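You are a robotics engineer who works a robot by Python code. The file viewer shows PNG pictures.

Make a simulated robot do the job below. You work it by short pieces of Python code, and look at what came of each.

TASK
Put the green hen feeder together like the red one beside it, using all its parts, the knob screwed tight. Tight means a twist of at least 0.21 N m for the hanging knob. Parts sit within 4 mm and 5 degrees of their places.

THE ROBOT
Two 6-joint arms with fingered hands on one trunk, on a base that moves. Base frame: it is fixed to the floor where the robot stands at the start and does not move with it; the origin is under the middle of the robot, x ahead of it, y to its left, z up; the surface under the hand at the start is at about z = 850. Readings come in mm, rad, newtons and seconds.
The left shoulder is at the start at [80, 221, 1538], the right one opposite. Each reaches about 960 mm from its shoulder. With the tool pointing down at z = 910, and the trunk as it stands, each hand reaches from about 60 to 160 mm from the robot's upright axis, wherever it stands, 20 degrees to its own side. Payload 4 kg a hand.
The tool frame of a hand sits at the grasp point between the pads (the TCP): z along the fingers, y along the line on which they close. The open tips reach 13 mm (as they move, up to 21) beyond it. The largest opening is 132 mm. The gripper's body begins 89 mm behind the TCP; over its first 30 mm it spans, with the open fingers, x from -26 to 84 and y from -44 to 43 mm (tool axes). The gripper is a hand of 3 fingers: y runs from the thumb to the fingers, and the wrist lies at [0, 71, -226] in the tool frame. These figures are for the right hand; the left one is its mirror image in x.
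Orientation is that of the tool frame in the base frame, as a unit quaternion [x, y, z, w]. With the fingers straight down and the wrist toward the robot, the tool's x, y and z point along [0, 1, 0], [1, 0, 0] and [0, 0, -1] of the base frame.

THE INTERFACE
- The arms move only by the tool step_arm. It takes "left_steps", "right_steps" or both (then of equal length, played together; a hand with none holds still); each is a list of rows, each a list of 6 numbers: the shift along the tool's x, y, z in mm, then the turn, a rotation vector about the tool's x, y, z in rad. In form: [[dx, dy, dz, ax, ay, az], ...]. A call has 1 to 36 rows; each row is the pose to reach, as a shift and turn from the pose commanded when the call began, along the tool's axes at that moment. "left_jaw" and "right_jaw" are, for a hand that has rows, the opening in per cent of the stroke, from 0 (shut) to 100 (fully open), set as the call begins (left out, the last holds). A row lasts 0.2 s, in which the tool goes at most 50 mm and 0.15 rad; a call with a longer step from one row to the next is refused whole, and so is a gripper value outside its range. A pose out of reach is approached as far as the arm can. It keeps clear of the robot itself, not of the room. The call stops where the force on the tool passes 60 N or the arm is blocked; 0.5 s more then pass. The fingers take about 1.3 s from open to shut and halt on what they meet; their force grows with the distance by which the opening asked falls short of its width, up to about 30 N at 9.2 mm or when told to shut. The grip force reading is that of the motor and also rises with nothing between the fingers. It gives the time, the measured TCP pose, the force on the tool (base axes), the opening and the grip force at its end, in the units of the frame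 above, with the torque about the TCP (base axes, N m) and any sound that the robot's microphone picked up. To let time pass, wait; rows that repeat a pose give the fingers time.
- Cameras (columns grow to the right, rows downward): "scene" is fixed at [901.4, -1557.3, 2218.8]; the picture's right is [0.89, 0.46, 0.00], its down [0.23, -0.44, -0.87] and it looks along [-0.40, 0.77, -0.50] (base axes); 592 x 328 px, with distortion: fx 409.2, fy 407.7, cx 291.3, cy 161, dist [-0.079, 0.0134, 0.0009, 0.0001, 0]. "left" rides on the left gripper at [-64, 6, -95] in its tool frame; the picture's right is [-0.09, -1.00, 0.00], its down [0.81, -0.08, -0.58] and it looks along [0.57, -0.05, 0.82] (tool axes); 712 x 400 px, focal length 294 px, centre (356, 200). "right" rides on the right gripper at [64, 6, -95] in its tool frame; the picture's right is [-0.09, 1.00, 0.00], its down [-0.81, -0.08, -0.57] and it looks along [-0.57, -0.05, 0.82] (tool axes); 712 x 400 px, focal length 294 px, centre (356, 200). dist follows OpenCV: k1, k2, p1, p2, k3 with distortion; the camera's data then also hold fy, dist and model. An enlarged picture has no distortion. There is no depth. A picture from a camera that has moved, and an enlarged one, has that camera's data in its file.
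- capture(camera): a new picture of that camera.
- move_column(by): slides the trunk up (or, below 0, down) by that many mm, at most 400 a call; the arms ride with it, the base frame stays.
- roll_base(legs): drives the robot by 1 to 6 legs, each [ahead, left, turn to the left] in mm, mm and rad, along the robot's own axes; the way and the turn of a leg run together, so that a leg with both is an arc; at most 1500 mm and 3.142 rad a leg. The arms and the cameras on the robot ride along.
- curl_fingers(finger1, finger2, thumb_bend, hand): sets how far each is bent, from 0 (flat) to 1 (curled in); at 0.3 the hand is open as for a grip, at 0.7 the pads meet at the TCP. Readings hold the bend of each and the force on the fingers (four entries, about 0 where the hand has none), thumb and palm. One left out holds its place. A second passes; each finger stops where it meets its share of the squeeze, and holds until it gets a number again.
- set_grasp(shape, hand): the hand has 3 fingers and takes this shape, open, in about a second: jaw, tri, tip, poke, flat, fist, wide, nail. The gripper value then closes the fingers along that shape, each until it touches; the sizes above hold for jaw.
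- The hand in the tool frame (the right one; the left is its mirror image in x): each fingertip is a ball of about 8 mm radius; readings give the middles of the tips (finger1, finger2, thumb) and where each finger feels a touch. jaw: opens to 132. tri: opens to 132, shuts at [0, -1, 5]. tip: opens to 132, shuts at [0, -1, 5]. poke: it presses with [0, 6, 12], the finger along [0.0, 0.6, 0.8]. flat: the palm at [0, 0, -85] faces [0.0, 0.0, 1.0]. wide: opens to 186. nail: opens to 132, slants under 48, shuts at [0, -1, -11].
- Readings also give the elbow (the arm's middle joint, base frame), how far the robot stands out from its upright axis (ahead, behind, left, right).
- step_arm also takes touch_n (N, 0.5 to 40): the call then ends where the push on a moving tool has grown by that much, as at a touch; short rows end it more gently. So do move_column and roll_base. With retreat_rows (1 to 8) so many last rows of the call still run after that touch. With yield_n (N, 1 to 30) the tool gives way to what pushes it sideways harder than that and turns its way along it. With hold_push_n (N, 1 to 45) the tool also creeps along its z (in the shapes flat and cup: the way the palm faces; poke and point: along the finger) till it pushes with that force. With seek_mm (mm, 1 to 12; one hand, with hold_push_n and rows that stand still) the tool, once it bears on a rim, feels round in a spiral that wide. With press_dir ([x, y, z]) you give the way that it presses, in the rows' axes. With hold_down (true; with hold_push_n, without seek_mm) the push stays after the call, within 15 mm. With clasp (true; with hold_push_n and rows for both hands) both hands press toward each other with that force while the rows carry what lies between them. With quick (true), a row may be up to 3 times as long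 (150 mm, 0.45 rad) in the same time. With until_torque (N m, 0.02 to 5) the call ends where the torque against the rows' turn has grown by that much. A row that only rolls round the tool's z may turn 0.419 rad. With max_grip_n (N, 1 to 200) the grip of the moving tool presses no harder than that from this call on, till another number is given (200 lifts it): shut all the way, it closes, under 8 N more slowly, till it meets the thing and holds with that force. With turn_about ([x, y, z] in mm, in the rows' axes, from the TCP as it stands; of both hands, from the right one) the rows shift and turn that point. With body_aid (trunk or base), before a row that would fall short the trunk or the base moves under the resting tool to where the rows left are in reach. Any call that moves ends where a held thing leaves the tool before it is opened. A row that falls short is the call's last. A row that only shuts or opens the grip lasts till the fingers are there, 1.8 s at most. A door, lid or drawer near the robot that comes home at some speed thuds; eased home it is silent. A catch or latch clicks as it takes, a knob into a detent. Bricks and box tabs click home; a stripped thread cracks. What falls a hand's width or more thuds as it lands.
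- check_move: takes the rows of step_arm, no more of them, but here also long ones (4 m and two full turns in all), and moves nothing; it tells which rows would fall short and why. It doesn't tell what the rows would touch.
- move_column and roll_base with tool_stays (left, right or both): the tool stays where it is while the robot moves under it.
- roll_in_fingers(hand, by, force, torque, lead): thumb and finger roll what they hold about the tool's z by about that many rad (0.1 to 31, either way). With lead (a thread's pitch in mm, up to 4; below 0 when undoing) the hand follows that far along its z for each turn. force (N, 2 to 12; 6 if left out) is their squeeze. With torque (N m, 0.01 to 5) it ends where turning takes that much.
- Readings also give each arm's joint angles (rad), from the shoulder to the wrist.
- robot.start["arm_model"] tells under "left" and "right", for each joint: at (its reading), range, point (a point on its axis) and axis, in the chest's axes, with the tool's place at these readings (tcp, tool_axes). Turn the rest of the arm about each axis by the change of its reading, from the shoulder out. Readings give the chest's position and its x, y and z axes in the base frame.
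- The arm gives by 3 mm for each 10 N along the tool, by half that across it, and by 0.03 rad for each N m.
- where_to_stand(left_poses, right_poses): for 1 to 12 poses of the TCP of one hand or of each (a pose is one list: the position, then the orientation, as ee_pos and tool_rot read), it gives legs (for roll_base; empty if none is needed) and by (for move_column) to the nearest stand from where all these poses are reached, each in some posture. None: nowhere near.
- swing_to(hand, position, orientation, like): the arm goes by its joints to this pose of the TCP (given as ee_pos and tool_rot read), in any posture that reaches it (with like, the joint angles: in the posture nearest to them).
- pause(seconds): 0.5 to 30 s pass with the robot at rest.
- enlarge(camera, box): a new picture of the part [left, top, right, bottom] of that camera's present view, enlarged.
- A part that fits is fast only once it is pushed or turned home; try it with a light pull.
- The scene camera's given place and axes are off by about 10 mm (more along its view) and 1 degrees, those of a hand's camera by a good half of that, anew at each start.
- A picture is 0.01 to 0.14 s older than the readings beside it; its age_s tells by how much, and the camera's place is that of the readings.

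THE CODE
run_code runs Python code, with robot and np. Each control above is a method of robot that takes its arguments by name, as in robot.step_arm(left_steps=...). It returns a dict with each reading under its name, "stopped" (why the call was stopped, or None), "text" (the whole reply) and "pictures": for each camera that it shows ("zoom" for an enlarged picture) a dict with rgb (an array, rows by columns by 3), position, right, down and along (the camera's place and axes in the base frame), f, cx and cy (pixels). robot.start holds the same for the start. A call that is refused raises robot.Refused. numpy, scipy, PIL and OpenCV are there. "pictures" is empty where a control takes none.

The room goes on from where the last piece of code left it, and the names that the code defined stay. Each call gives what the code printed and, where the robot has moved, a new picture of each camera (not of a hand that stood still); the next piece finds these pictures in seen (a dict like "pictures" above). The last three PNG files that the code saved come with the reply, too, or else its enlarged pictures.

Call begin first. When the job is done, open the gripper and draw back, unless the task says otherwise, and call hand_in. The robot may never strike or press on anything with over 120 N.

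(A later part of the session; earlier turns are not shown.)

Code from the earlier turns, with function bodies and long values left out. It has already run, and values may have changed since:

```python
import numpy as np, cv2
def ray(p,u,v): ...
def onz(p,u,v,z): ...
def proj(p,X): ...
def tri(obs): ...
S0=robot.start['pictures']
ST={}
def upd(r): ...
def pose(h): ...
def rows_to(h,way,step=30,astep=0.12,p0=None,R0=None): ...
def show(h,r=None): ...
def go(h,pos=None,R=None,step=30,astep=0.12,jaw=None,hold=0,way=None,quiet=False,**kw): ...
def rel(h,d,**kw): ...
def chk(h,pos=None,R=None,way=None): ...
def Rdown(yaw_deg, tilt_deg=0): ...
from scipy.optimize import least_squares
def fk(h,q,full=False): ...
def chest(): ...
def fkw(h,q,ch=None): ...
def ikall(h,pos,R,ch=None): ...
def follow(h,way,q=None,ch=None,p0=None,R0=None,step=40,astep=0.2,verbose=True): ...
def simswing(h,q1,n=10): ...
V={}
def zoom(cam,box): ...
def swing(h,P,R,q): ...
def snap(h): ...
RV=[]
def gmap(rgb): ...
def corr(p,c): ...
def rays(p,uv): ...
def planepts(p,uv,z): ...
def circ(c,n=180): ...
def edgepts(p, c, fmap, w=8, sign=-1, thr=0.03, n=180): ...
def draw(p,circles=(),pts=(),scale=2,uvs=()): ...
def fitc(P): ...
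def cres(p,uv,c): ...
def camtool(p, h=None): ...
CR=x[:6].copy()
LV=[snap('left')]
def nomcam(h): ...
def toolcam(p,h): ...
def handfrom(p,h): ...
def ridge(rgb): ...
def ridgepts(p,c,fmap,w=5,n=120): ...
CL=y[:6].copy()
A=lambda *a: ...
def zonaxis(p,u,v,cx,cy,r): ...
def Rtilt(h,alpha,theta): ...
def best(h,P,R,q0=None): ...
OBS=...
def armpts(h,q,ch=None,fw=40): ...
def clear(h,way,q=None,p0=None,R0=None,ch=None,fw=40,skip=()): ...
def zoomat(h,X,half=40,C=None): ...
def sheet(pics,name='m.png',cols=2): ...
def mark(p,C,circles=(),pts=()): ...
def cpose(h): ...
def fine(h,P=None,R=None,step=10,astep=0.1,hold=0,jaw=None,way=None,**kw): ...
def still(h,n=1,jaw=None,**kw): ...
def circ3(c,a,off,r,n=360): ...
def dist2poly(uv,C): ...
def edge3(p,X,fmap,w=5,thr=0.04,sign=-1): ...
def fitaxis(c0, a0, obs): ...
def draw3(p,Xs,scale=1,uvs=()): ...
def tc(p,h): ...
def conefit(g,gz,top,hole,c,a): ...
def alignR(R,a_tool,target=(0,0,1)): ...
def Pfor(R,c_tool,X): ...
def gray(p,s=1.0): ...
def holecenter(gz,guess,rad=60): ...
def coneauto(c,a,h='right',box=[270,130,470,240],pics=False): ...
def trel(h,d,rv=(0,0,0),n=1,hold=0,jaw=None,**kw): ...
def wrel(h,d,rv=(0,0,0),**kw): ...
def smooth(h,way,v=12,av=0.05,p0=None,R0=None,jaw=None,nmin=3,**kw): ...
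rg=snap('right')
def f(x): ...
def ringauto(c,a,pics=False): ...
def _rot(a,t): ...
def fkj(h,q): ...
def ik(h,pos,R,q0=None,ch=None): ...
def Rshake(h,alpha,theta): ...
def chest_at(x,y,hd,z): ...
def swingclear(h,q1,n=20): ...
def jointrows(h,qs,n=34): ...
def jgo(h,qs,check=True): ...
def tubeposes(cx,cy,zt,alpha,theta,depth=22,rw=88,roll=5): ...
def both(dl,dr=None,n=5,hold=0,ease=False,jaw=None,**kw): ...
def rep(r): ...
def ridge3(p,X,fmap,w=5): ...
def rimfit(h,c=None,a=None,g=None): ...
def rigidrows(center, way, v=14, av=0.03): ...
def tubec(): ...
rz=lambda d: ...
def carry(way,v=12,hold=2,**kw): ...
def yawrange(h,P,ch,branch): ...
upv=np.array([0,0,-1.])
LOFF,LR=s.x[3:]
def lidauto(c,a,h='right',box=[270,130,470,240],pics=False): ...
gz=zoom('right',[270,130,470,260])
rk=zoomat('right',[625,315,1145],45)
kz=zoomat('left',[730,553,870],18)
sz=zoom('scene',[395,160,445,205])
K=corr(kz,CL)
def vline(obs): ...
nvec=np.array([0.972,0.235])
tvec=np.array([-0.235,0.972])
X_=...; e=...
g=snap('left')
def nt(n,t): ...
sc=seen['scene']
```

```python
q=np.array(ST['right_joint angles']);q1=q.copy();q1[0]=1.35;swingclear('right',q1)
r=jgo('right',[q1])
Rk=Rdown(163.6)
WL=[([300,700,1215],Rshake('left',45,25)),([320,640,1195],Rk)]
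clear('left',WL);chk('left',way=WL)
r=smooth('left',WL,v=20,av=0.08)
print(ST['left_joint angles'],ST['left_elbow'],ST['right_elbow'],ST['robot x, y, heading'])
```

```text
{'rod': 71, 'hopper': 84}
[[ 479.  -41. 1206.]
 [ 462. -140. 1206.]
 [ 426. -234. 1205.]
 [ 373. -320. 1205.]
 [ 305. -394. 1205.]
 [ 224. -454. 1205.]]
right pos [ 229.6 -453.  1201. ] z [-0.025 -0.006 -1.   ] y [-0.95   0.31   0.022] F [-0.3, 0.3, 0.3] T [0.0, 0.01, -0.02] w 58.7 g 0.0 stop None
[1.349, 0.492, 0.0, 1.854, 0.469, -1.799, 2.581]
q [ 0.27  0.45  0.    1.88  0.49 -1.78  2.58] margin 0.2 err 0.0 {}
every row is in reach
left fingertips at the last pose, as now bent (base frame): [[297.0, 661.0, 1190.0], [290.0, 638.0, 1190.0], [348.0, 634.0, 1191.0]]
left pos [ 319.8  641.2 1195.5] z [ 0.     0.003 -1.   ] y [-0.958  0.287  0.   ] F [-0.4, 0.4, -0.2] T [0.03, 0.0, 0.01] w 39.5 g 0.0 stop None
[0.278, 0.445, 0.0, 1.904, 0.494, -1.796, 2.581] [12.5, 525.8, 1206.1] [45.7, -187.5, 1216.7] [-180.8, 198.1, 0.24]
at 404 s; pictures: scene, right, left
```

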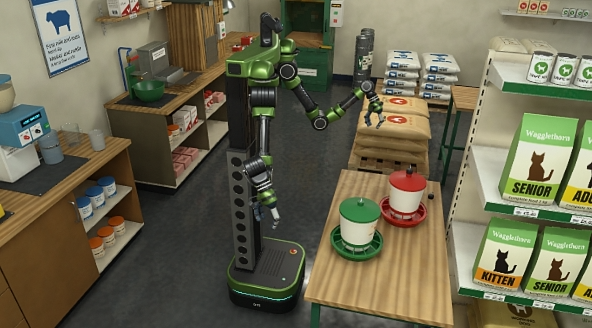

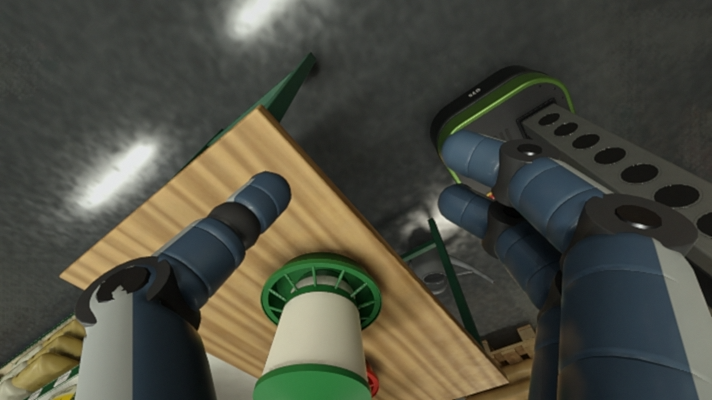

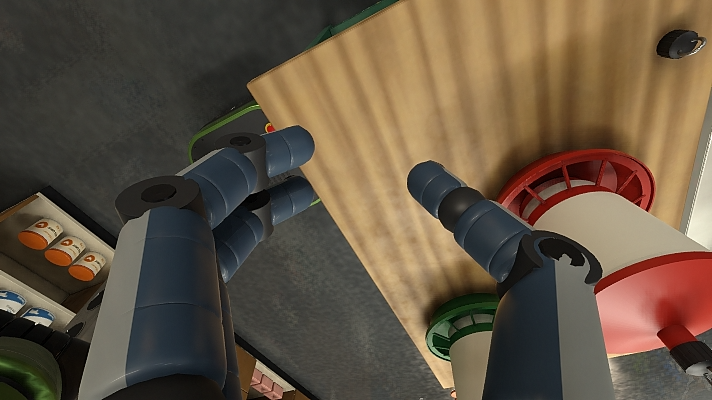

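```python
r=upd(robot.roll_base(legs=[[0,-85,0],[195,0,0]]));show('left',r);show('right');print(ST['robot x, y, heading'],np.array(ST['robot x, y, heading'][:2])@nvec,np.array(ST['robot x, y, heading'][:2])@tvec)
c0,C0=chest();ch=(c0+[0,0,-190],C0)
for h in('left','right'):
    p0,R0=pose(h);clear(h,[(p0+[0,0,-189],R0)] + ([([735,561,960],Rk),([735,561,865],Rk)] if h=='left' else []),p0=p0+[0,0,-190],R0=R0,ch=ch)
```

```text
left pos [ 526.6  606.7 1195.6] z [ 0.     0.003 -1.   ] y [-0.961  0.276  0.   ] F [-0.2, 1.0, -0.1] T [0.01, -0.01, 0.03] w 39.6 g 0.1 stop None
right pos [ 440.  -487.3 1202.7] z [-0.024 -0.005 -1.   ] y [-0.95   0.313  0.021] F [-0.2, -0.5, 0.3] T [0.0, 0.0, -0.07] w 58.7 g 0.1 stop None
[27.8, 160.6, 0.245] 64.76259999999999 149.5702
q [ 0.05  0.83  0.    0.78  0.43 -1.04  2.45] margin 0.22 err 0.0 {'knob': 9, 'table': 31, 'post': 58, 'shelf': 11}
q [ 1.34  0.49  0.    1.86  0.46 -1.8   2.59] margin 0.21 err 0.0 {}
at 408 s; pictures: scene, right, left
```

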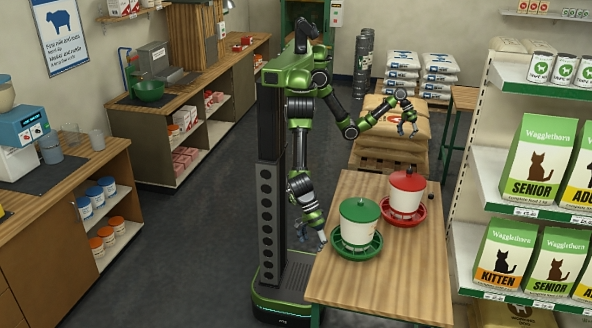

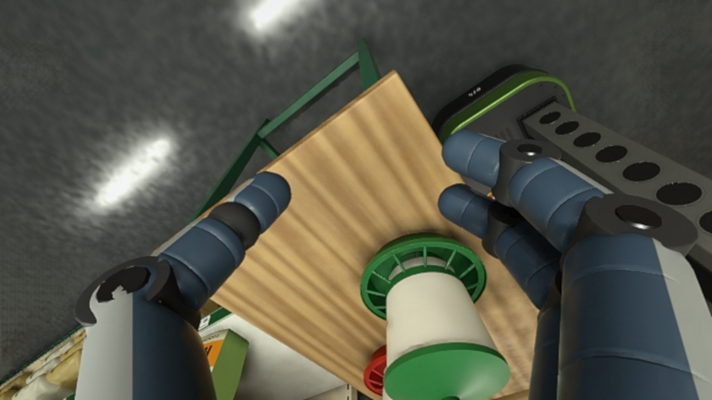

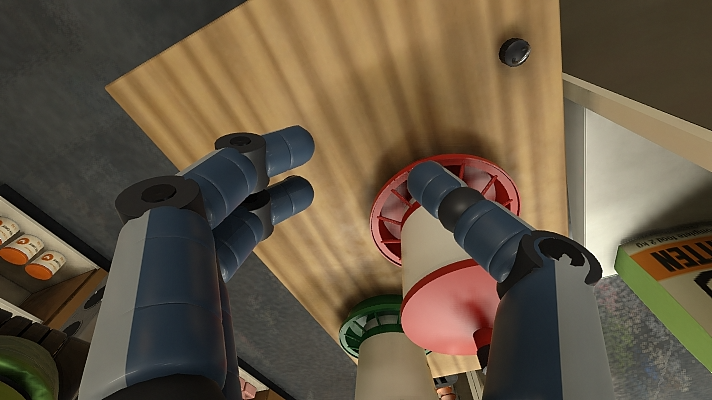

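```python
r=upd(robot.move_column(by=-190));show('left',r);show('right')
upd(robot.set_grasp(shape='tip',hand='left'))
r=smooth('left',[([700,570,990],Rk),([735,561,945],Rk)],v=15,jaw=48,max_grip_n=200)
kz=zoomat('left',[735,561,872],45)
sheet([mark(kz,CL,circles=[[735,561,872.5,16],[735,561,850,16]])],cols=1)
```

```text
left pos [ 528.1  607.8 1005.6] z [-0.002  0.003 -1.   ] y [-0.961  0.276  0.003] F [0.1, 0.6, -0.2] T [0.0, -0.01, 0.0] w 39.6 g 0.1 stop None
right pos [ 439.9 -488.4 1012.1] z [-0.025 -0.003 -1.   ] y [-0.949  0.316  0.023] F [0.2, -0.6, 0.5] T [-0.05, 0.03, -0.02] w 58.7 g 0.0 stop None
left pos [734.9 561.2 946.4] z [-0.    -0.003 -1.   ] y [-0.959  0.283 -0.   ] F [0.7, 0.1, 0.1] T [0.01, 0.0, 0.01] w 63.3 g 0.0 stop None
at 415 s; pictures: scene, right, left, m.png
```

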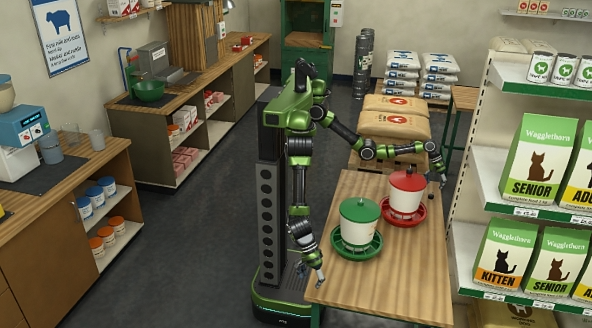

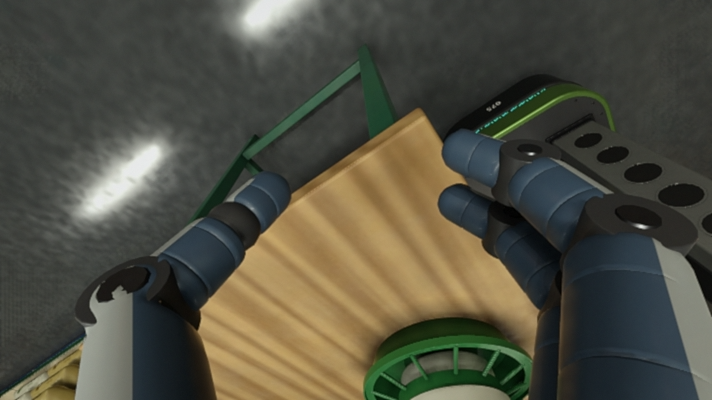

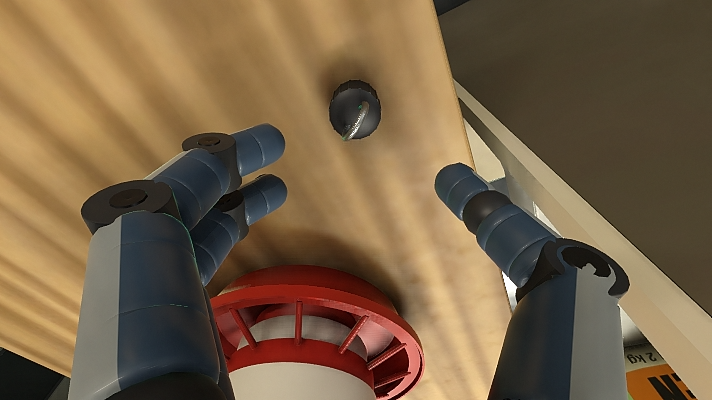

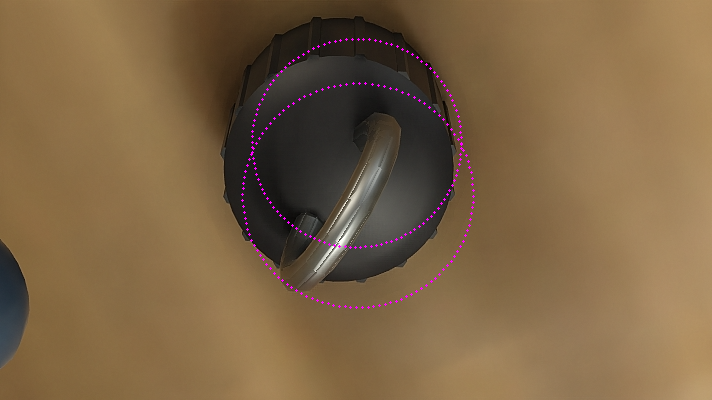

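```python
kc=fitc(planepts(corr(kz,CL),A([224,170],[340,56],[455,168],[338,282]),872.5));print(kc)
KX=np.array([kc[0],kc[1],872.5]);kdes=np.array([0,1.4,-5.5])
fine('left',Pfor(Rk,kdes,KX+[0,0,20]),Rk,step=8)
fine('left',Pfor(Rk,kdes,KX),Rk,step=3,touch_n=2.5)
gz=zoom('left',[250,110,470,260])
```

```text
(np.float64(733.2373926644062), np.float64(565.2096792154875), np.float64(15.801138599933719))
left cam-pos [734.1 563.5 887.6] roterr [ 0.01 -0.13 -0.11] F [0.0, -0.7, -0.5] T [0.01, 0.02, -0.01] w 63.3 g 0.0 stop None
left cam-pos [735.1 566.1 865.8] roterr [-0.1   0.08  0.42] F [0.3, -1.2, -0.6] T [-0.01, 0.02, 0.0] w 63.3 g 0.1 stop None
at 419 s; pictures: scene, left, 490_zoom.png
```

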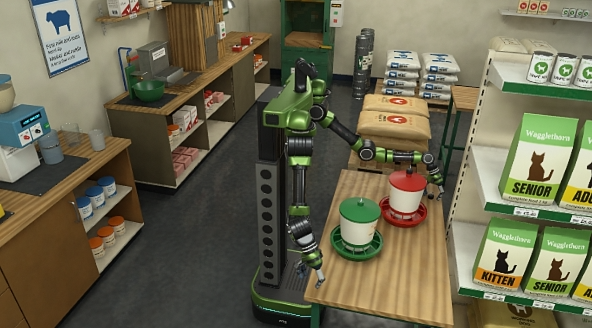

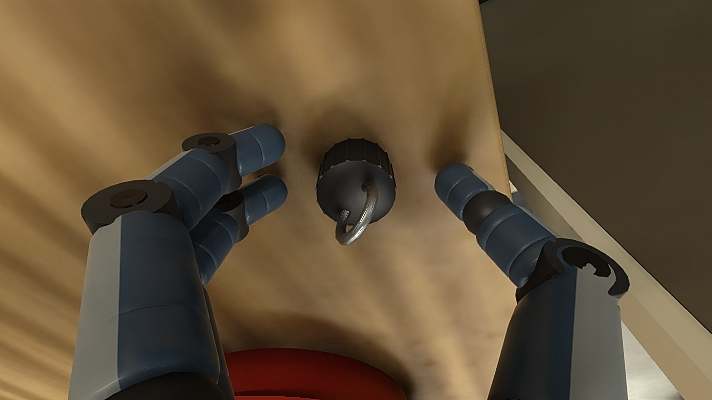

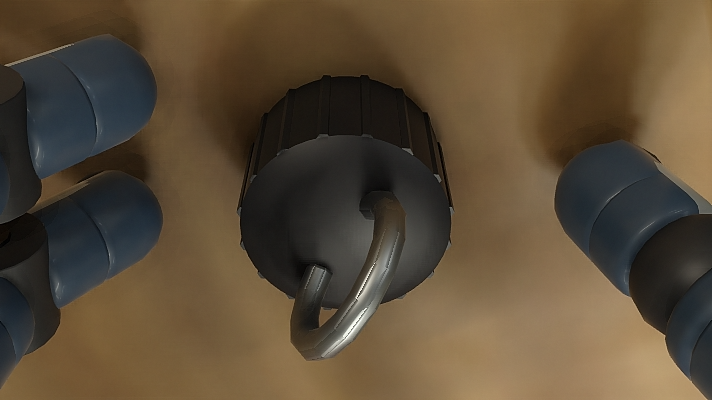

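```python
T2=tc(gz,'left');up=cpose('left')[1].inv().apply([0,0,1])
top=A([241,215],[275,158],[345,135],[415,157],[451,220],[262,272],[425,280]);bot=A([345,76],[305,83],[385,83])
s=least_squares(lambda x:np.r_[dist2poly(top,proj(T2,circ3(x[:3],up,0,16))),dist2poly(bot,proj(T2,circ3(x[:3],up,-x[3],16)))],np.r_[kdes,22]);print(s.x,np.abs(s.fun).mean())
kcn=s.x[:3];KH=s.x[3]
```

```text
[ 3.487  1.943 -4.961 20.548] 0.45409928237361574
at 419 s; pictures: none, as the robot has not moved
```

```python
trel('left',[2.8,0.5,0],jaw=27,hold=2)
k0=zoom('left',[250,110,470,260])
still('left',4,jaw=16.3);print(ST.get('left_touch'))
k1=zoom('left',[250,110,470,260])
wrel('left',[0,0,8],n=3,hold=3);print(ST['left_mean force'])
k2=zoom('left',[250,110,470,260])
R=pose('left')[1].inv()
seq=[[-20,0,5],[-40,0,10],[-40,0,30],[-40,0,10],[-40,20,10],[-40,0,10],[-20,0,5],[-40,0,5],[-20,0,5],[-10,0,0]]
r=upd(robot.step_arm(left_steps=[[float(x) for x in np.r_[R.apply(d),0,0,0]] for d in seq]));print(r['stopped'])
still('left',3)
k3=zoom('left',[250,110,470,260]);sheet([k0,k1,k2,k3])
```

```text
left F [-0.1, -0.5, 0.0] T [0.0, -0.01, -0.01] w 25.6 g 12.0 ff [4.6, 5.8, 0.1, 0.0, 10.4, 0.0] tips [[-12.3, 19.8, 4.9], [11.6, 19.7, 4.9], [0.0, -18.6, 3.1]] None
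[[-7.1, 16.6, 5.9], [7.0, 16.9, 3.8], [-1.0, -12.4, 3.9]]
[-0.06, -0.06, -0.6]
None
left F [-0.6, 0.0, -0.1] T [0.0, 0.0, 0.01] w 25.6 g 13.8 ff [4.6, 6.0, 0.0, 0.0, 10.4, 0.0] tips [[-12.3, 19.8, 4.9], [11.6, 19.7, 4.9], [0.0, -18.6, 3.1]] None
at 427 s; pictures: scene, left, m.png
```

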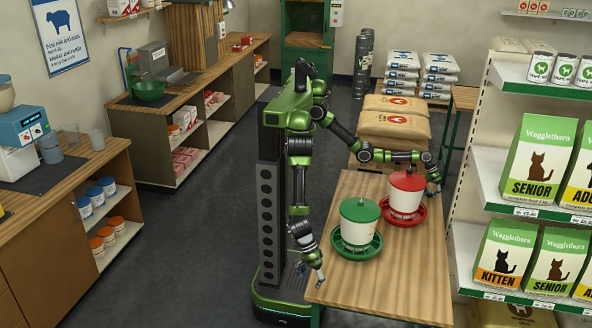

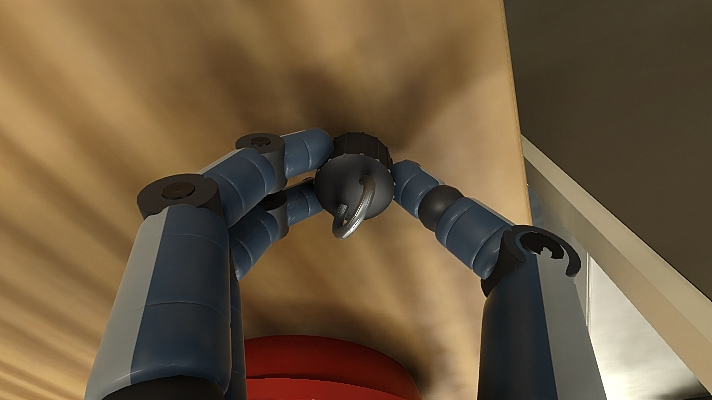

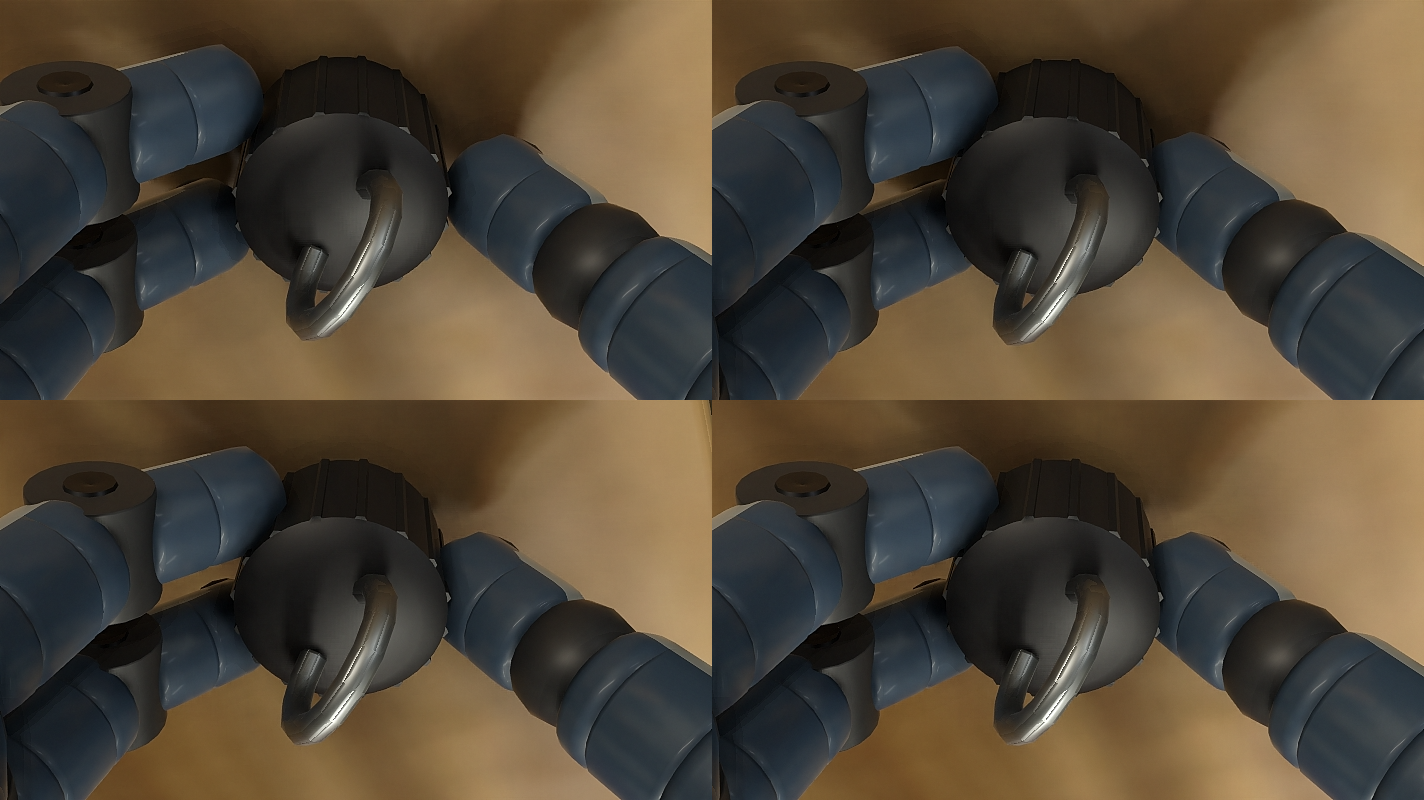

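```python
r=smooth('left',[([700,570,950],Rk),([560,610,990],Rk)],v=12)
OBS.pop('knob')
print(ST['trunk travel left (down, up)'])
r=upd(robot.move_column(by=235));show('left',r);show('right')
if not r['stopped']:
    r=upd(robot.roll_base(legs=[[-205,0,0],[0,-300,0]]));show('left',r);show('right');print(ST['robot x, y, heading'],ST['chest position'])
k4=zoom('left',[250,110,470,260])
```

```text
left pos [561.  611.7 990.8] z [-0.005 -0.004 -1.   ] y [-0.959  0.283  0.004] F [0.5, 0.2, -0.1] T [0.05, -0.01, -0.03] w 25.6 g 13.4 stop None
[-593.0, 247.0]
left pos [ 560.9  609.5 1224.5] z [-0.008 -0.003 -1.   ] y [-0.959  0.284  0.006] F [-0.4, -0.4, 0.1] T [-0.02, 0.02, -0.02] w 25.6 g 13.5 stop None
right pos [ 440.6 -488.7 1245.5] z [-0.025 -0.003 -1.   ] y [-0.949  0.316  0.023] F [-0.6, -0.3, -0.1] T [0.03, 0.01, -0.03] w 58.7 g 0.1 stop None
left pos [ 436.4  267.4 1225.1] z [-0.006  0.001 -1.   ] y [-0.955  0.296  0.006] F [0.4, -0.1, -0.5] T [-0.02, 0.01, 0.01] w 25.4 g 12.8 stop None
right pos [ 302.4 -829.1 1247.5] z [-0.025 -0.006 -1.   ] y [-0.945  0.328  0.022] F [0.7, -0.2, 0.2] T [0.0, 0.01, -0.01] w 58.8 g 0.1 stop None
[-100.7, -177.7, 0.23] [-95.7, -176.7, 1572.9]
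at 439 s; pictures: scene, right, left, 506_zoom.png
```

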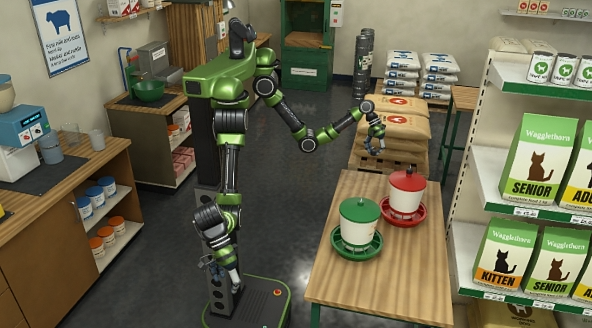

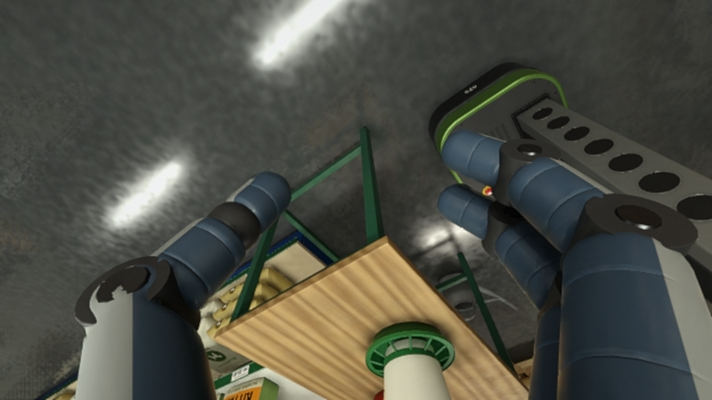

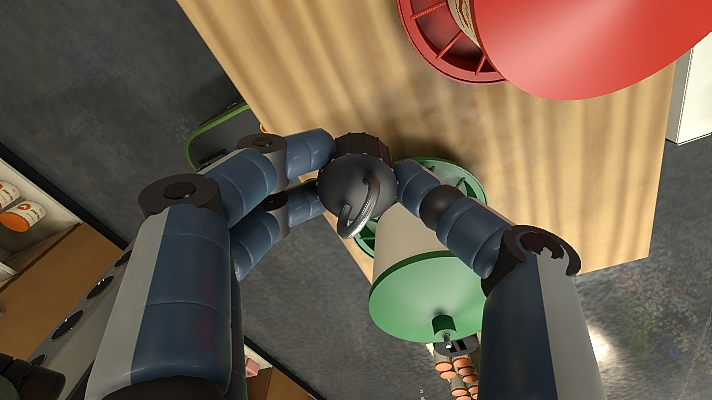

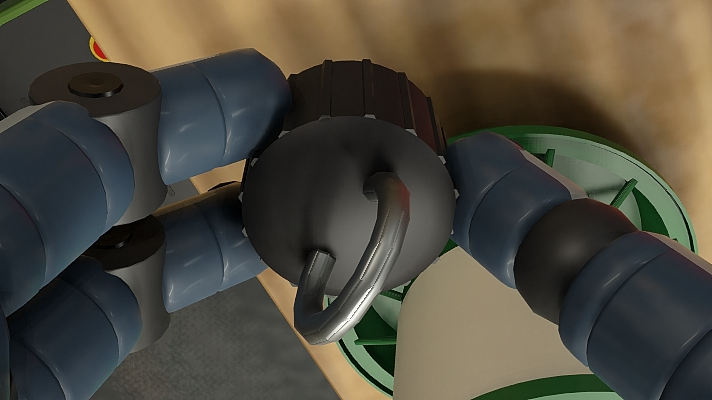

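```python
def knobfit(gz,top,bot,c0_,a0_,freeaxis=True):
    T2=tc(gz,'left')
    if freeaxis: return fitaxis(c0_,a0_,[(T2,top,0,15.8,1),(T2,bot,-21,15.8,1)])
    s=least_squares(lambda x:np.r_[dist2poly(top,proj(T2,circ3(x,a0_,0,15.8))),dist2poly(bot,proj(T2,circ3(x,a0_,-21,15.8)))],c0_);return s.x,a0_,np.abs(s.fun).mean()
top=A([243,200],[275,141],[348,117],[420,140],[456,205],[263,255],[435,260]);bot=A([348,60],[307,68],[388,66])
print(knobfit(k4,top,bot,kdes,upv),knobfit(k4,top,bot,kdes,upv,False))
kc_=knobfit(k4,top,bot,kdes,upv,False)[0]
Rs=Rdown(140)
W=[(Pfor(Rs,kc_,[483,-38.4,1215]),Rs),(Pfor(Rs,kc_,[483,-38.4,1176]),Rs)]
clear('left',W);chk('left',way=W)
r=smooth('left',W,v=12)
Rv=Rshake('right',48,97);Pv=np.array([483,-38,1150])-310*np.array([np.cos(np.radians(48)),np.sin(np.radians(48)),0])-Rv.apply([64,6,-95]);print(Pv)
WR=[([300,-520,1200],Rshake('right',-25,50)),(Pv,Rv)]
clear('right',WR);chk('right',way=WR)
```

```text
(array([ 0.048,  1.788, -5.829]), array([-0.011,  0.025, -1.   ]), np.float64(0.5173553060361115)) (array([ 0.191,  1.699, -5.641]), array([ 0.,  0., -1.]), np.float64(0.9532833578677782))
q [-0.33  0.44  0.    1.68  0.38 -1.52  2.64] margin 0.29 err 0.0 {'rod': 61}
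every row is in reach
left fingertips at the last pose, as now bent (base frame): [[479.0, -19.0, 1167.0], [464.0, -37.0, 1167.0], [502.0, -53.0, 1167.0]]
left pos [ 486.6  -40.4 1171.5] z [ 0.001 -0.002 -1.   ] y [-0.77   0.639 -0.002] F [0.2, 0.5, 0.6] T [0.0, -0.02, 0.03] w 25.4 g 12.4 stop None
[ 339.423 -188.491 1098.055]
q [ 0.35 -0.37  0.    1.63  1.63 -1.69 -0.38] margin 0.0 err 0.6 {}
right hand would fall short: row 10, 11, 12, 13 (row 10: the arm would meet the robot's body; short by 43.0 mm and 0.192 rad; another posture of the arm reaches the last pose; with body_aid the robot looks for a place from which the rows are in reach)
right fingertips at the last pose, as now bent (base frame): [[369.0, -209.0, 1110.0], [371.0, -207.0, 1086.0], [313.0, -159.0, 1098.0]]
at 446 s; pictures: scene, left
```

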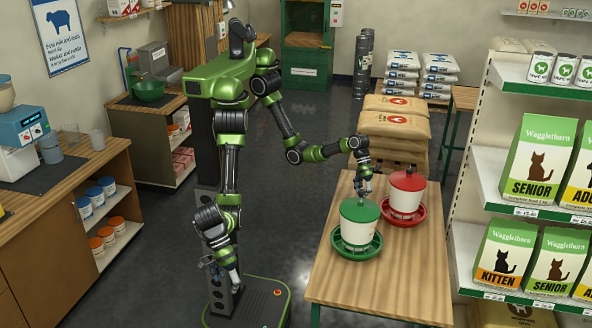

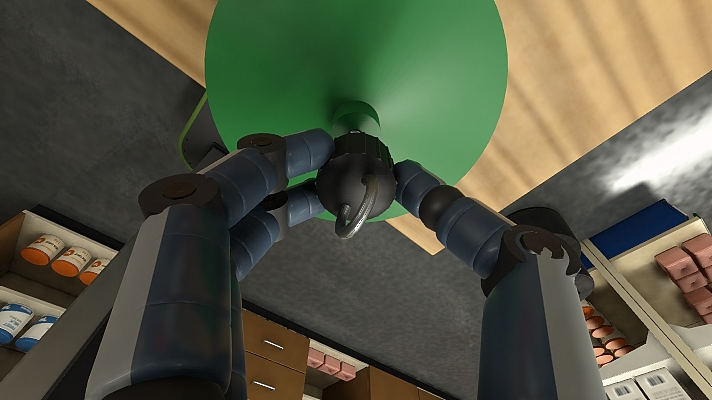

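```python
for al,th,dist,zc in((35,80,300,1190),(30,75,300,1210),(45,75,280,1200),(20,80,300,1190)):
    Rv=Rshake('right',al,th);Pv=np.array([483,-38,zc])-dist*np.array([np.cos(np.radians(al+10)),np.sin(np.radians(al+10)),0])-Rv.apply([64,6,-95]);print(al,th,Pv.round())
    WR=[([380,-520,1200],Rshake('right',-25,50)),(Pv,Rv)]
    clear('right',WR);print(robot.check_move(right_steps=rows_to('right',WR,60,0.25))['text'][:110])
g=snap('left');gz=zoom('left',[280,85,440,215]);sz=zoom('scene',[345,178,385,212])
T1=tc(g,'left');ph,Rh=handfrom(g,'left');up=Rh.inv().apply([0,0,1]);cb=Rh.inv().apply([483,-38.4,1124.5]-ph);ab=up
for w in(8,3):
    e=edge3(T1,circ3(cb,up,-LOFF,LR,240),gmap(g['rgb']),w=w,thr=0.08)
    s=least_squares(lambda x:dist2poly(e,proj(T1,circ3(x,up,-LOFF,LR))),cb,loss='soft_l1');cb=s.x
print('boss top in tool',cb,'world',ph+Rh.apply(cb),'knob',kc_)
sheet([draw3(T1,[circ3(cb,up,-LOFF,LR)],uvs=[e]),draw3(tc(gz,'left'),[circ3(cb,up,0,14),circ3(cb,up,0,4.8),circ3(kc_,upv,0,15.8),circ3(kc_,upv,-21,15.8)]),sz])
```

```text
35 80 [ 335. -198. 1110.]
q [ 0.28 -0.56  0.    1.99  1.46 -1.34 -0.  ] margin 0.1 err 0.0 {}
right hand would fall short: row 8, 9, 10, 11, 12, 13 (row 8: the arm would meet the robot's body; short by 33
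30 75 [ 315. -188. 1124.]
q [ 0.1  -0.67  0.    2.13  1.4  -1.09  0.16] margin 0.1 err 0.0 {}
right hand would fall short: row 8, 9, 10, 11, 12, 13 (row 8: the arm would meet the robot's body; short by 36
45 75 [ 371. -210. 1114.]
q [ 0.39 -0.37  0.    1.94  1.37 -1.66  0.15] margin 0.1 err 0.0 {}
right hand would fall short: row 8, 9, 10, 11, 12, 13 (row 8: the arm would meet the robot's body; short by 19
20 80 [ 299. -154. 1110.]
q [-0.52 -0.69  0.    2.04  1.8  -0.31 -0.17] margin 0.1 err 0.0 {}
right hand would fall short: row 8, 9, 10, 11, 12, 13, 14 (row 8: the arm would meet the robot's body; short b
boss top in tool [ 2.079  2.485 48.199] world [ 483.107  -38.949 1122.837] knob [ 0.191  1.699 -5.641]
at 446 s; pictures: scene, m.png
```

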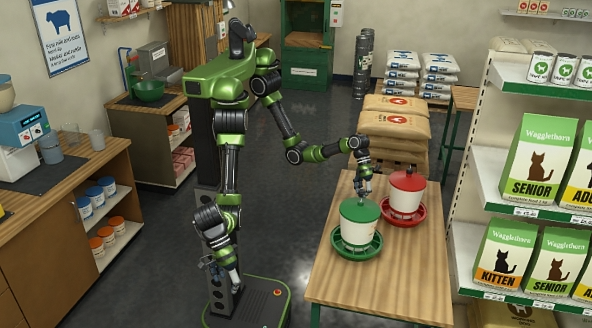

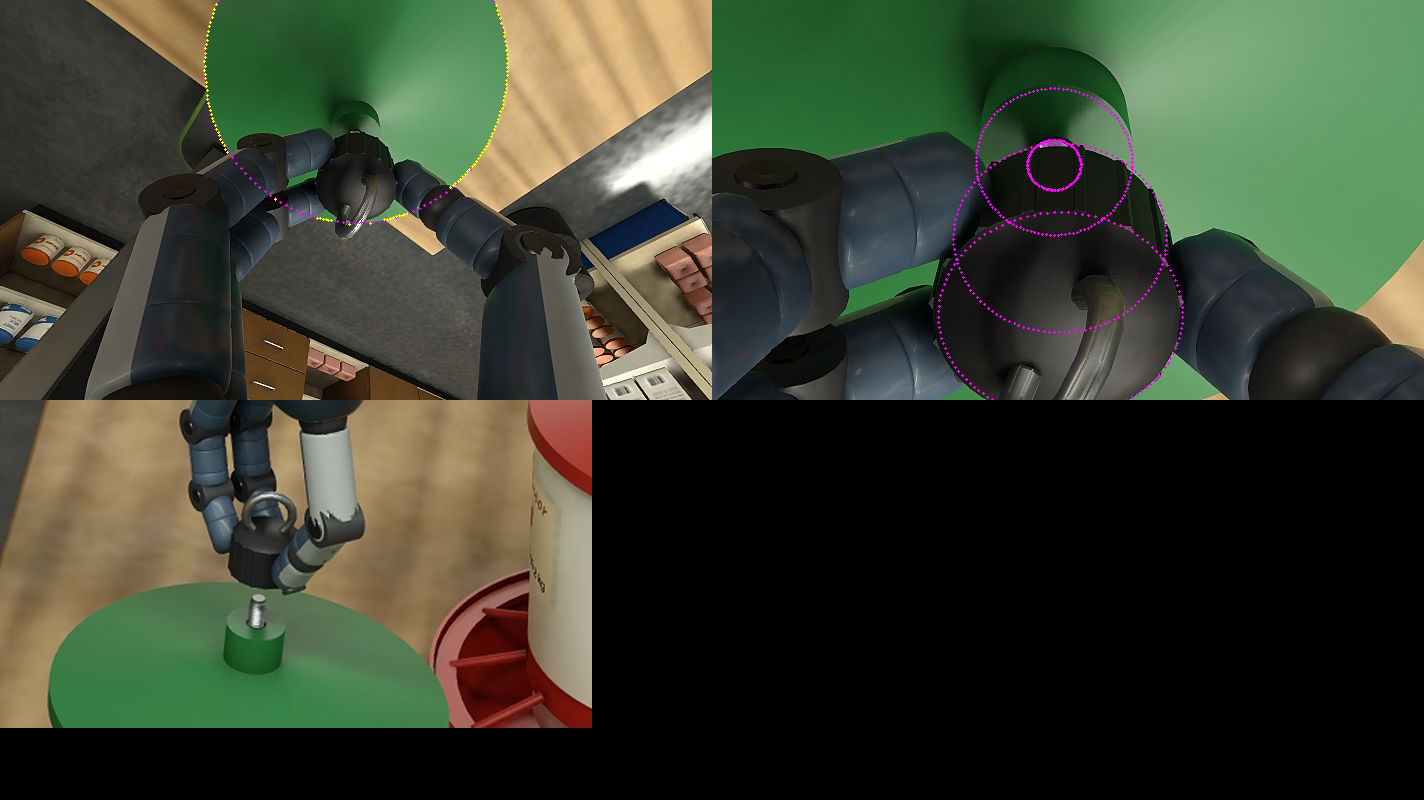

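```python
ALP=58;Rh_=Rshake('right',ALP,42);u_=np.array([np.cos(np.radians(ALP)),np.sin(np.radians(ALP)),0])
rimpt=np.array([483,-38.4,899])-128.5*u_
Pp=rimpt+[0,0,8]-Rh_.apply([-12,9,5]);print(Pp)
WR=[([420,-480,1180],Rshake('right',-15,35)),([390,-260,1030],Rshake('right',35,42)),(Pp+[0,0,25],Rh_)]
clear('right',WR+[(Pp,Rh_)]);chk('right',way=WR+[(Pp,Rh_)])
```

```text
[ 410.226 -137.88   918.745]
q [ 0.03  0.01  0.    1.33  0.95 -1.56  0.36] margin 0.2 err 0.0 {'pan': 33, 'table': 74, 'collar': 56, 'hopper': 16}
every row is in reach
right fingertips at the last pose, as now bent (base frame): [[448.0, -146.0, 923.0], [438.0, -161.0, 907.0], [379.0, -114.0, 915.0]]
at 446 s; pictures: scene
```

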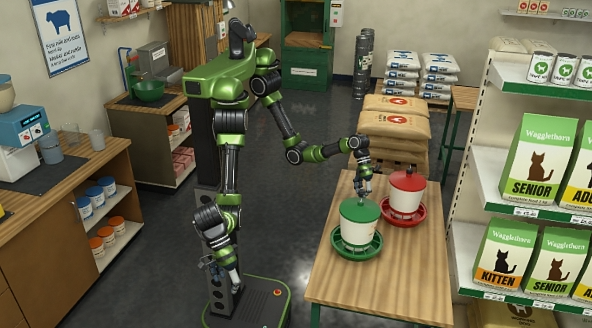

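```python
Rh_=Rshake('right',ALP,50);Pp=rimpt+[0,0,8]-Rh_.apply([-12,9,5])
WR=[([420,-480,1180],Rshake('right',-15,35)),([385,-270,1010],Rshake('right',35,48)),(Pp+[0,0,25]-20*u_,Rh_)]
clear('right',WR+[(Pp,Rh_)]);t=robot.check_move(right_steps=rows_to('right',WR+[(Pp,Rh_)],60,0.25))['text'];print(t[:200])
if 'every row' in t:
    r=smooth('right',WR[:2],v=22,av=0.08,jaw=5)
    r=smooth('right',WR[2:],v=10,av=0.05)
    g=snap('right');sheet([mark(g,CR,circles=[[483,-38.4,899,130.5]],pts=[rimpt])],cols=1)
```

```text
q [ 0.08 -0.01  0.    1.29  1.04 -1.53  0.18] margin 0.2 err 0.0 {'pan': 32, 'table': 71, 'collar': 60, 'hopper': 33}
every row is in reach
right fingertips at the last pose, as now bent (base frame): [[446.0, -148.0, 925.0], [438.0, -161.0, 906.0], [378.0, -115.0, 916.0]]
right pos [ 384.8 -268.8 1011.7] z [ 0.607  0.426 -0.67 ] y [ 0.573 -0.82  -0.002] F [0.6, 0.0, -1.2] T [0.02, -0.01, 0.01] w 6.9 g 0.1 stop None
right pos [ 398.3 -155.4  940.7] z [ 0.41   0.646 -0.644] y [ 0.846 -0.533  0.004] F [-0.2, -0.3, -0.3] T [-0.02, 0.01, 0.05] w 6.9 g 0.1 stop None
at 458 s; pictures: scene, right, m.png
```

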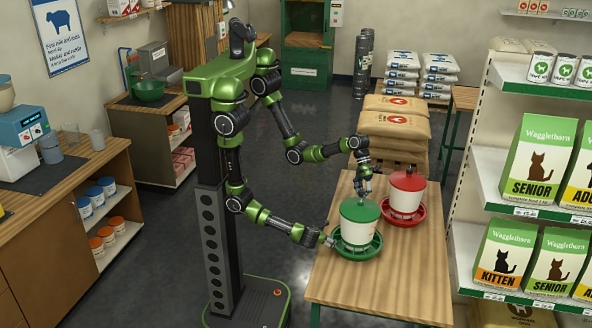

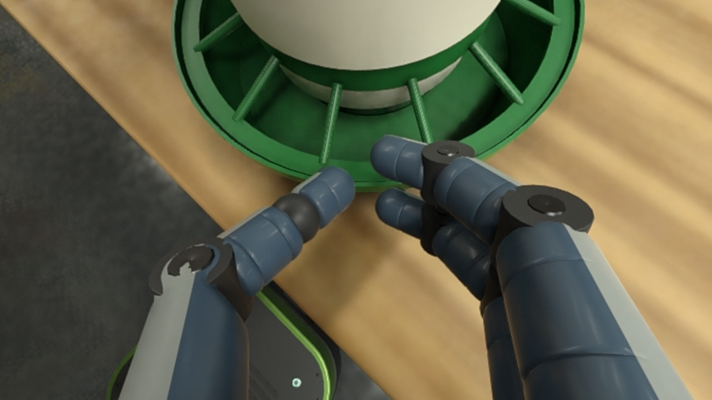

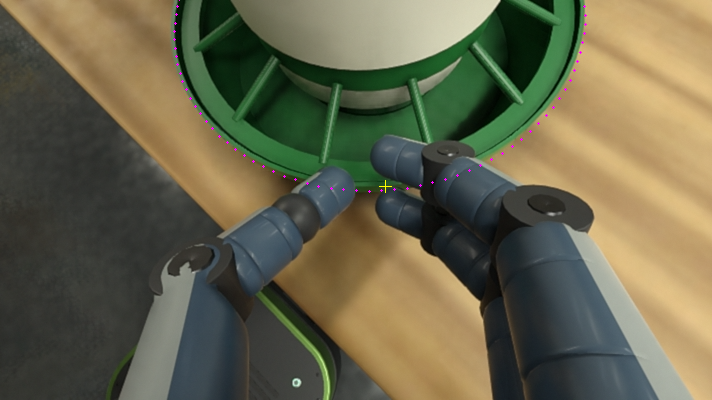

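```python
fine('right',Pp+[0,0,12],Rh_,step=6)
r=wrel('right',[0,0,-20],n=14,touch_n=2);show('right',r);print(ST['right_finger forces'],ST.get('right_touch'))
pd=[float(x) for x in pose('right')[1].inv().apply([0,0,-1])]
r=still('right',4,hold_push_n=6,press_dir=pd,hold_down=True);print(ST['right_mean force'],ST['right_ee_pos'])
pr,Rr_=pose('right');print([ (np.hypot(*(pr+Rr_.apply(t))[:2]-[483,-38.4]).round(1),(pr+Rr_.apply(t))[2].round(1)) for t in ST['right_touch'] if t is not None])
```

```text
right cam-pos [ 410.5 -139.2  931.5] roterr [0.17 0.1  0.31] F [0.8, 0.3, -0.2] T [-0.02, -0.01, 0.0] w 6.9 g 0.0 stop None
STOP stopped in row 10 (right hand): the force on the tool changed by as much as was asked; the commanded pose now lies on the row's line, as far along as the tool got None
right pos [ 409.7 -140.8  921.2] z [ 0.4    0.654 -0.642] y [ 0.85  -0.526 -0.006] F [0.3, 0.5, 0.2] T [0.0, -0.03, -0.04] w 6.9 g 0.1 stop stopped in row 10 (right hand): the force on the tool changed by as much as was asked; the commanded pose now lies on the row's line, as far along as the tool got
[0.1, 0.9, 0.0, 0.0, 0.0, 0.1] [None, [-17.6, 11.1, 9.9], None]
right F [0.7, -0.4, 5.7] T [-0.02, -0.07, 0.03] w 7.0 g 0.1 ff [0.0, 6.4, 0.0, 0.1, 0.0, 0.0] tips [[11.1, 10.9, 4.7], [-12.2, 10.3, 4.9], [0.6, -12.7, 4.7]] None
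[0.18, 0.1, 4.73] [410.4, -140.7, 921.0]
[(np.float64(128.4), np.float64(901.1))]
at 463 s; pictures: scene, right
```

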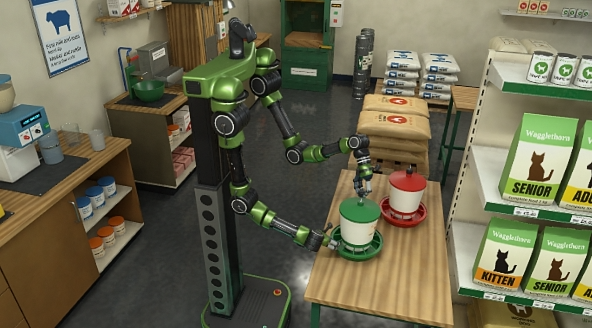

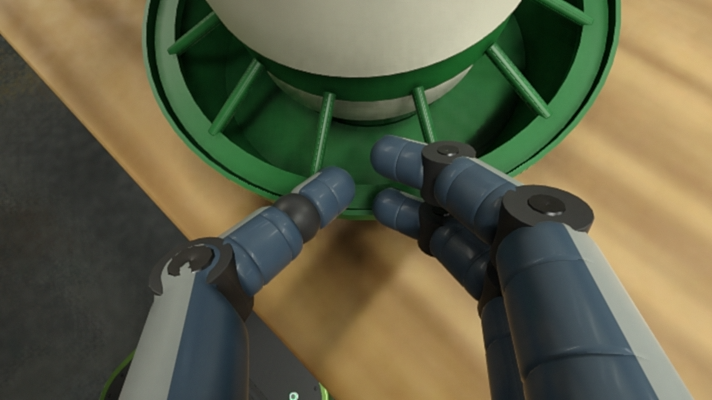

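```python
def lidintool(cb):
    g=snap('left');T1=tc(g,'left');ph,Rh=handfrom(g,'left');up=Rh.inv().apply([0,0,1])
    for w in(10,3):
        e=edge3(T1,circ3(cb,up,-LOFF,LR,240),gmap(g['rgb']),w=w,thr=0.08)
        s=least_squares(lambda x:dist2poly(e,proj(T1,circ3(x,up,-LOFF,LR))),cb,loss='soft_l1');cb=s.x
    print('boss top in tool',cb.round(2),'world',(ph+Rh.apply(cb)).round(1),'up',up.round(3));return cb
trel('left',[1.5,0.3,13],n=4,hold=2)
cb=lidintool(cb-[1.5,0.3,13])
gz=zoom('left',[250,110,470,260]);sz=zoom('scene',[345,182,381,208])
sheet([draw3(tc(gz,'left'),[circ3(cb,upv,0,14),circ3(kc_,upv,0,15.8),circ3(kc_,upv,-21,15.8)]),cv2.resize(sz['rgb'][60:260,150:450],None,fx=2,fy=2,interpolation=cv2.INTER_CUBIC)])
```

```text
boss top in tool [ 0.42  2.21 34.64] world [ 483.2  -41.2 1123.9] up [-0.     0.001 -1.   ]
at 465 s; pictures: scene, left, m.png
```

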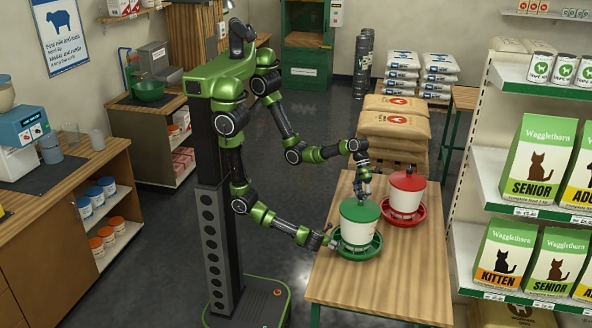

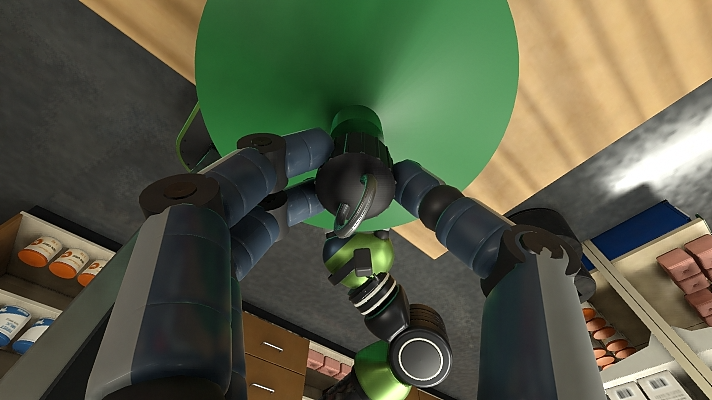

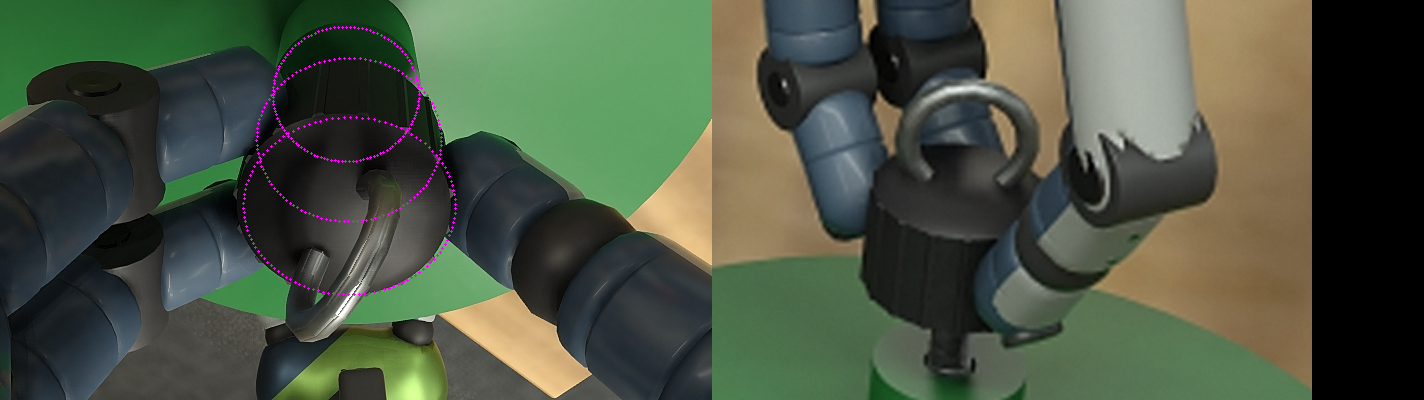

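```python
r=trel('left',[0,-0.3,17],n=17,touch_n=2.0);show('left',r)
r=still('left',3);print(ST['left_mean force'],ST['right_wrist_force'])
cb=lidintool(cb-[0,0,7])
gz=zoom('left',[250,110,470,260]);sz=zoom('scene',[345,182,381,208])
sheet([draw3(tc(gz,'left'),[circ3(cb,upv,0,14),circ3(kc_,upv,0,15.8),circ3(kc_,upv,-21,15.8)]),cv2.resize(sz['rgb'][90:290,150:450],None,fx=2,fy=2,interpolation=cv2.INTER_CUBIC)])
```

```text
STOP stopped in row 7 (left hand): the force on the tool changed by as much as was asked; the commanded pose now lies on the row's line, as far along as the tool got None
left pos [ 484.3  -41.9 1155.5] z [-0.001 -0.003 -1.   ] y [-0.77   0.639 -0.001] F [-0.4, -0.2, -0.8] T [0.0, 0.03, 0.02] w 24.9 g 11.0 stop stopped in row 7 (left hand): the force on the tool changed by as much as was asked; the commanded pose now lies on the row's line, as far along as the tool got
left F [0.3, -1.0, 0.9] T [0.01, 0.01, 0.02] w 24.9 g 11.3 ff [4.7, 6.4, 0.0, 0.0, 9.3, 0.0] tips [[-11.9, 19.1, 4.7], [11.8, 19.7, 4.0], [-0.3, -19.2, 2.9]] None
[-0.47, -0.3, 0.39] [-1.9, -0.1, 7.1]
boss top in tool [ 0.71  2.57 30.92] world [ 482.8  -40.3 1124.1] up [-0.002 -0.    -1.   ]
at 468 s; pictures: scene, left, m.png
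```

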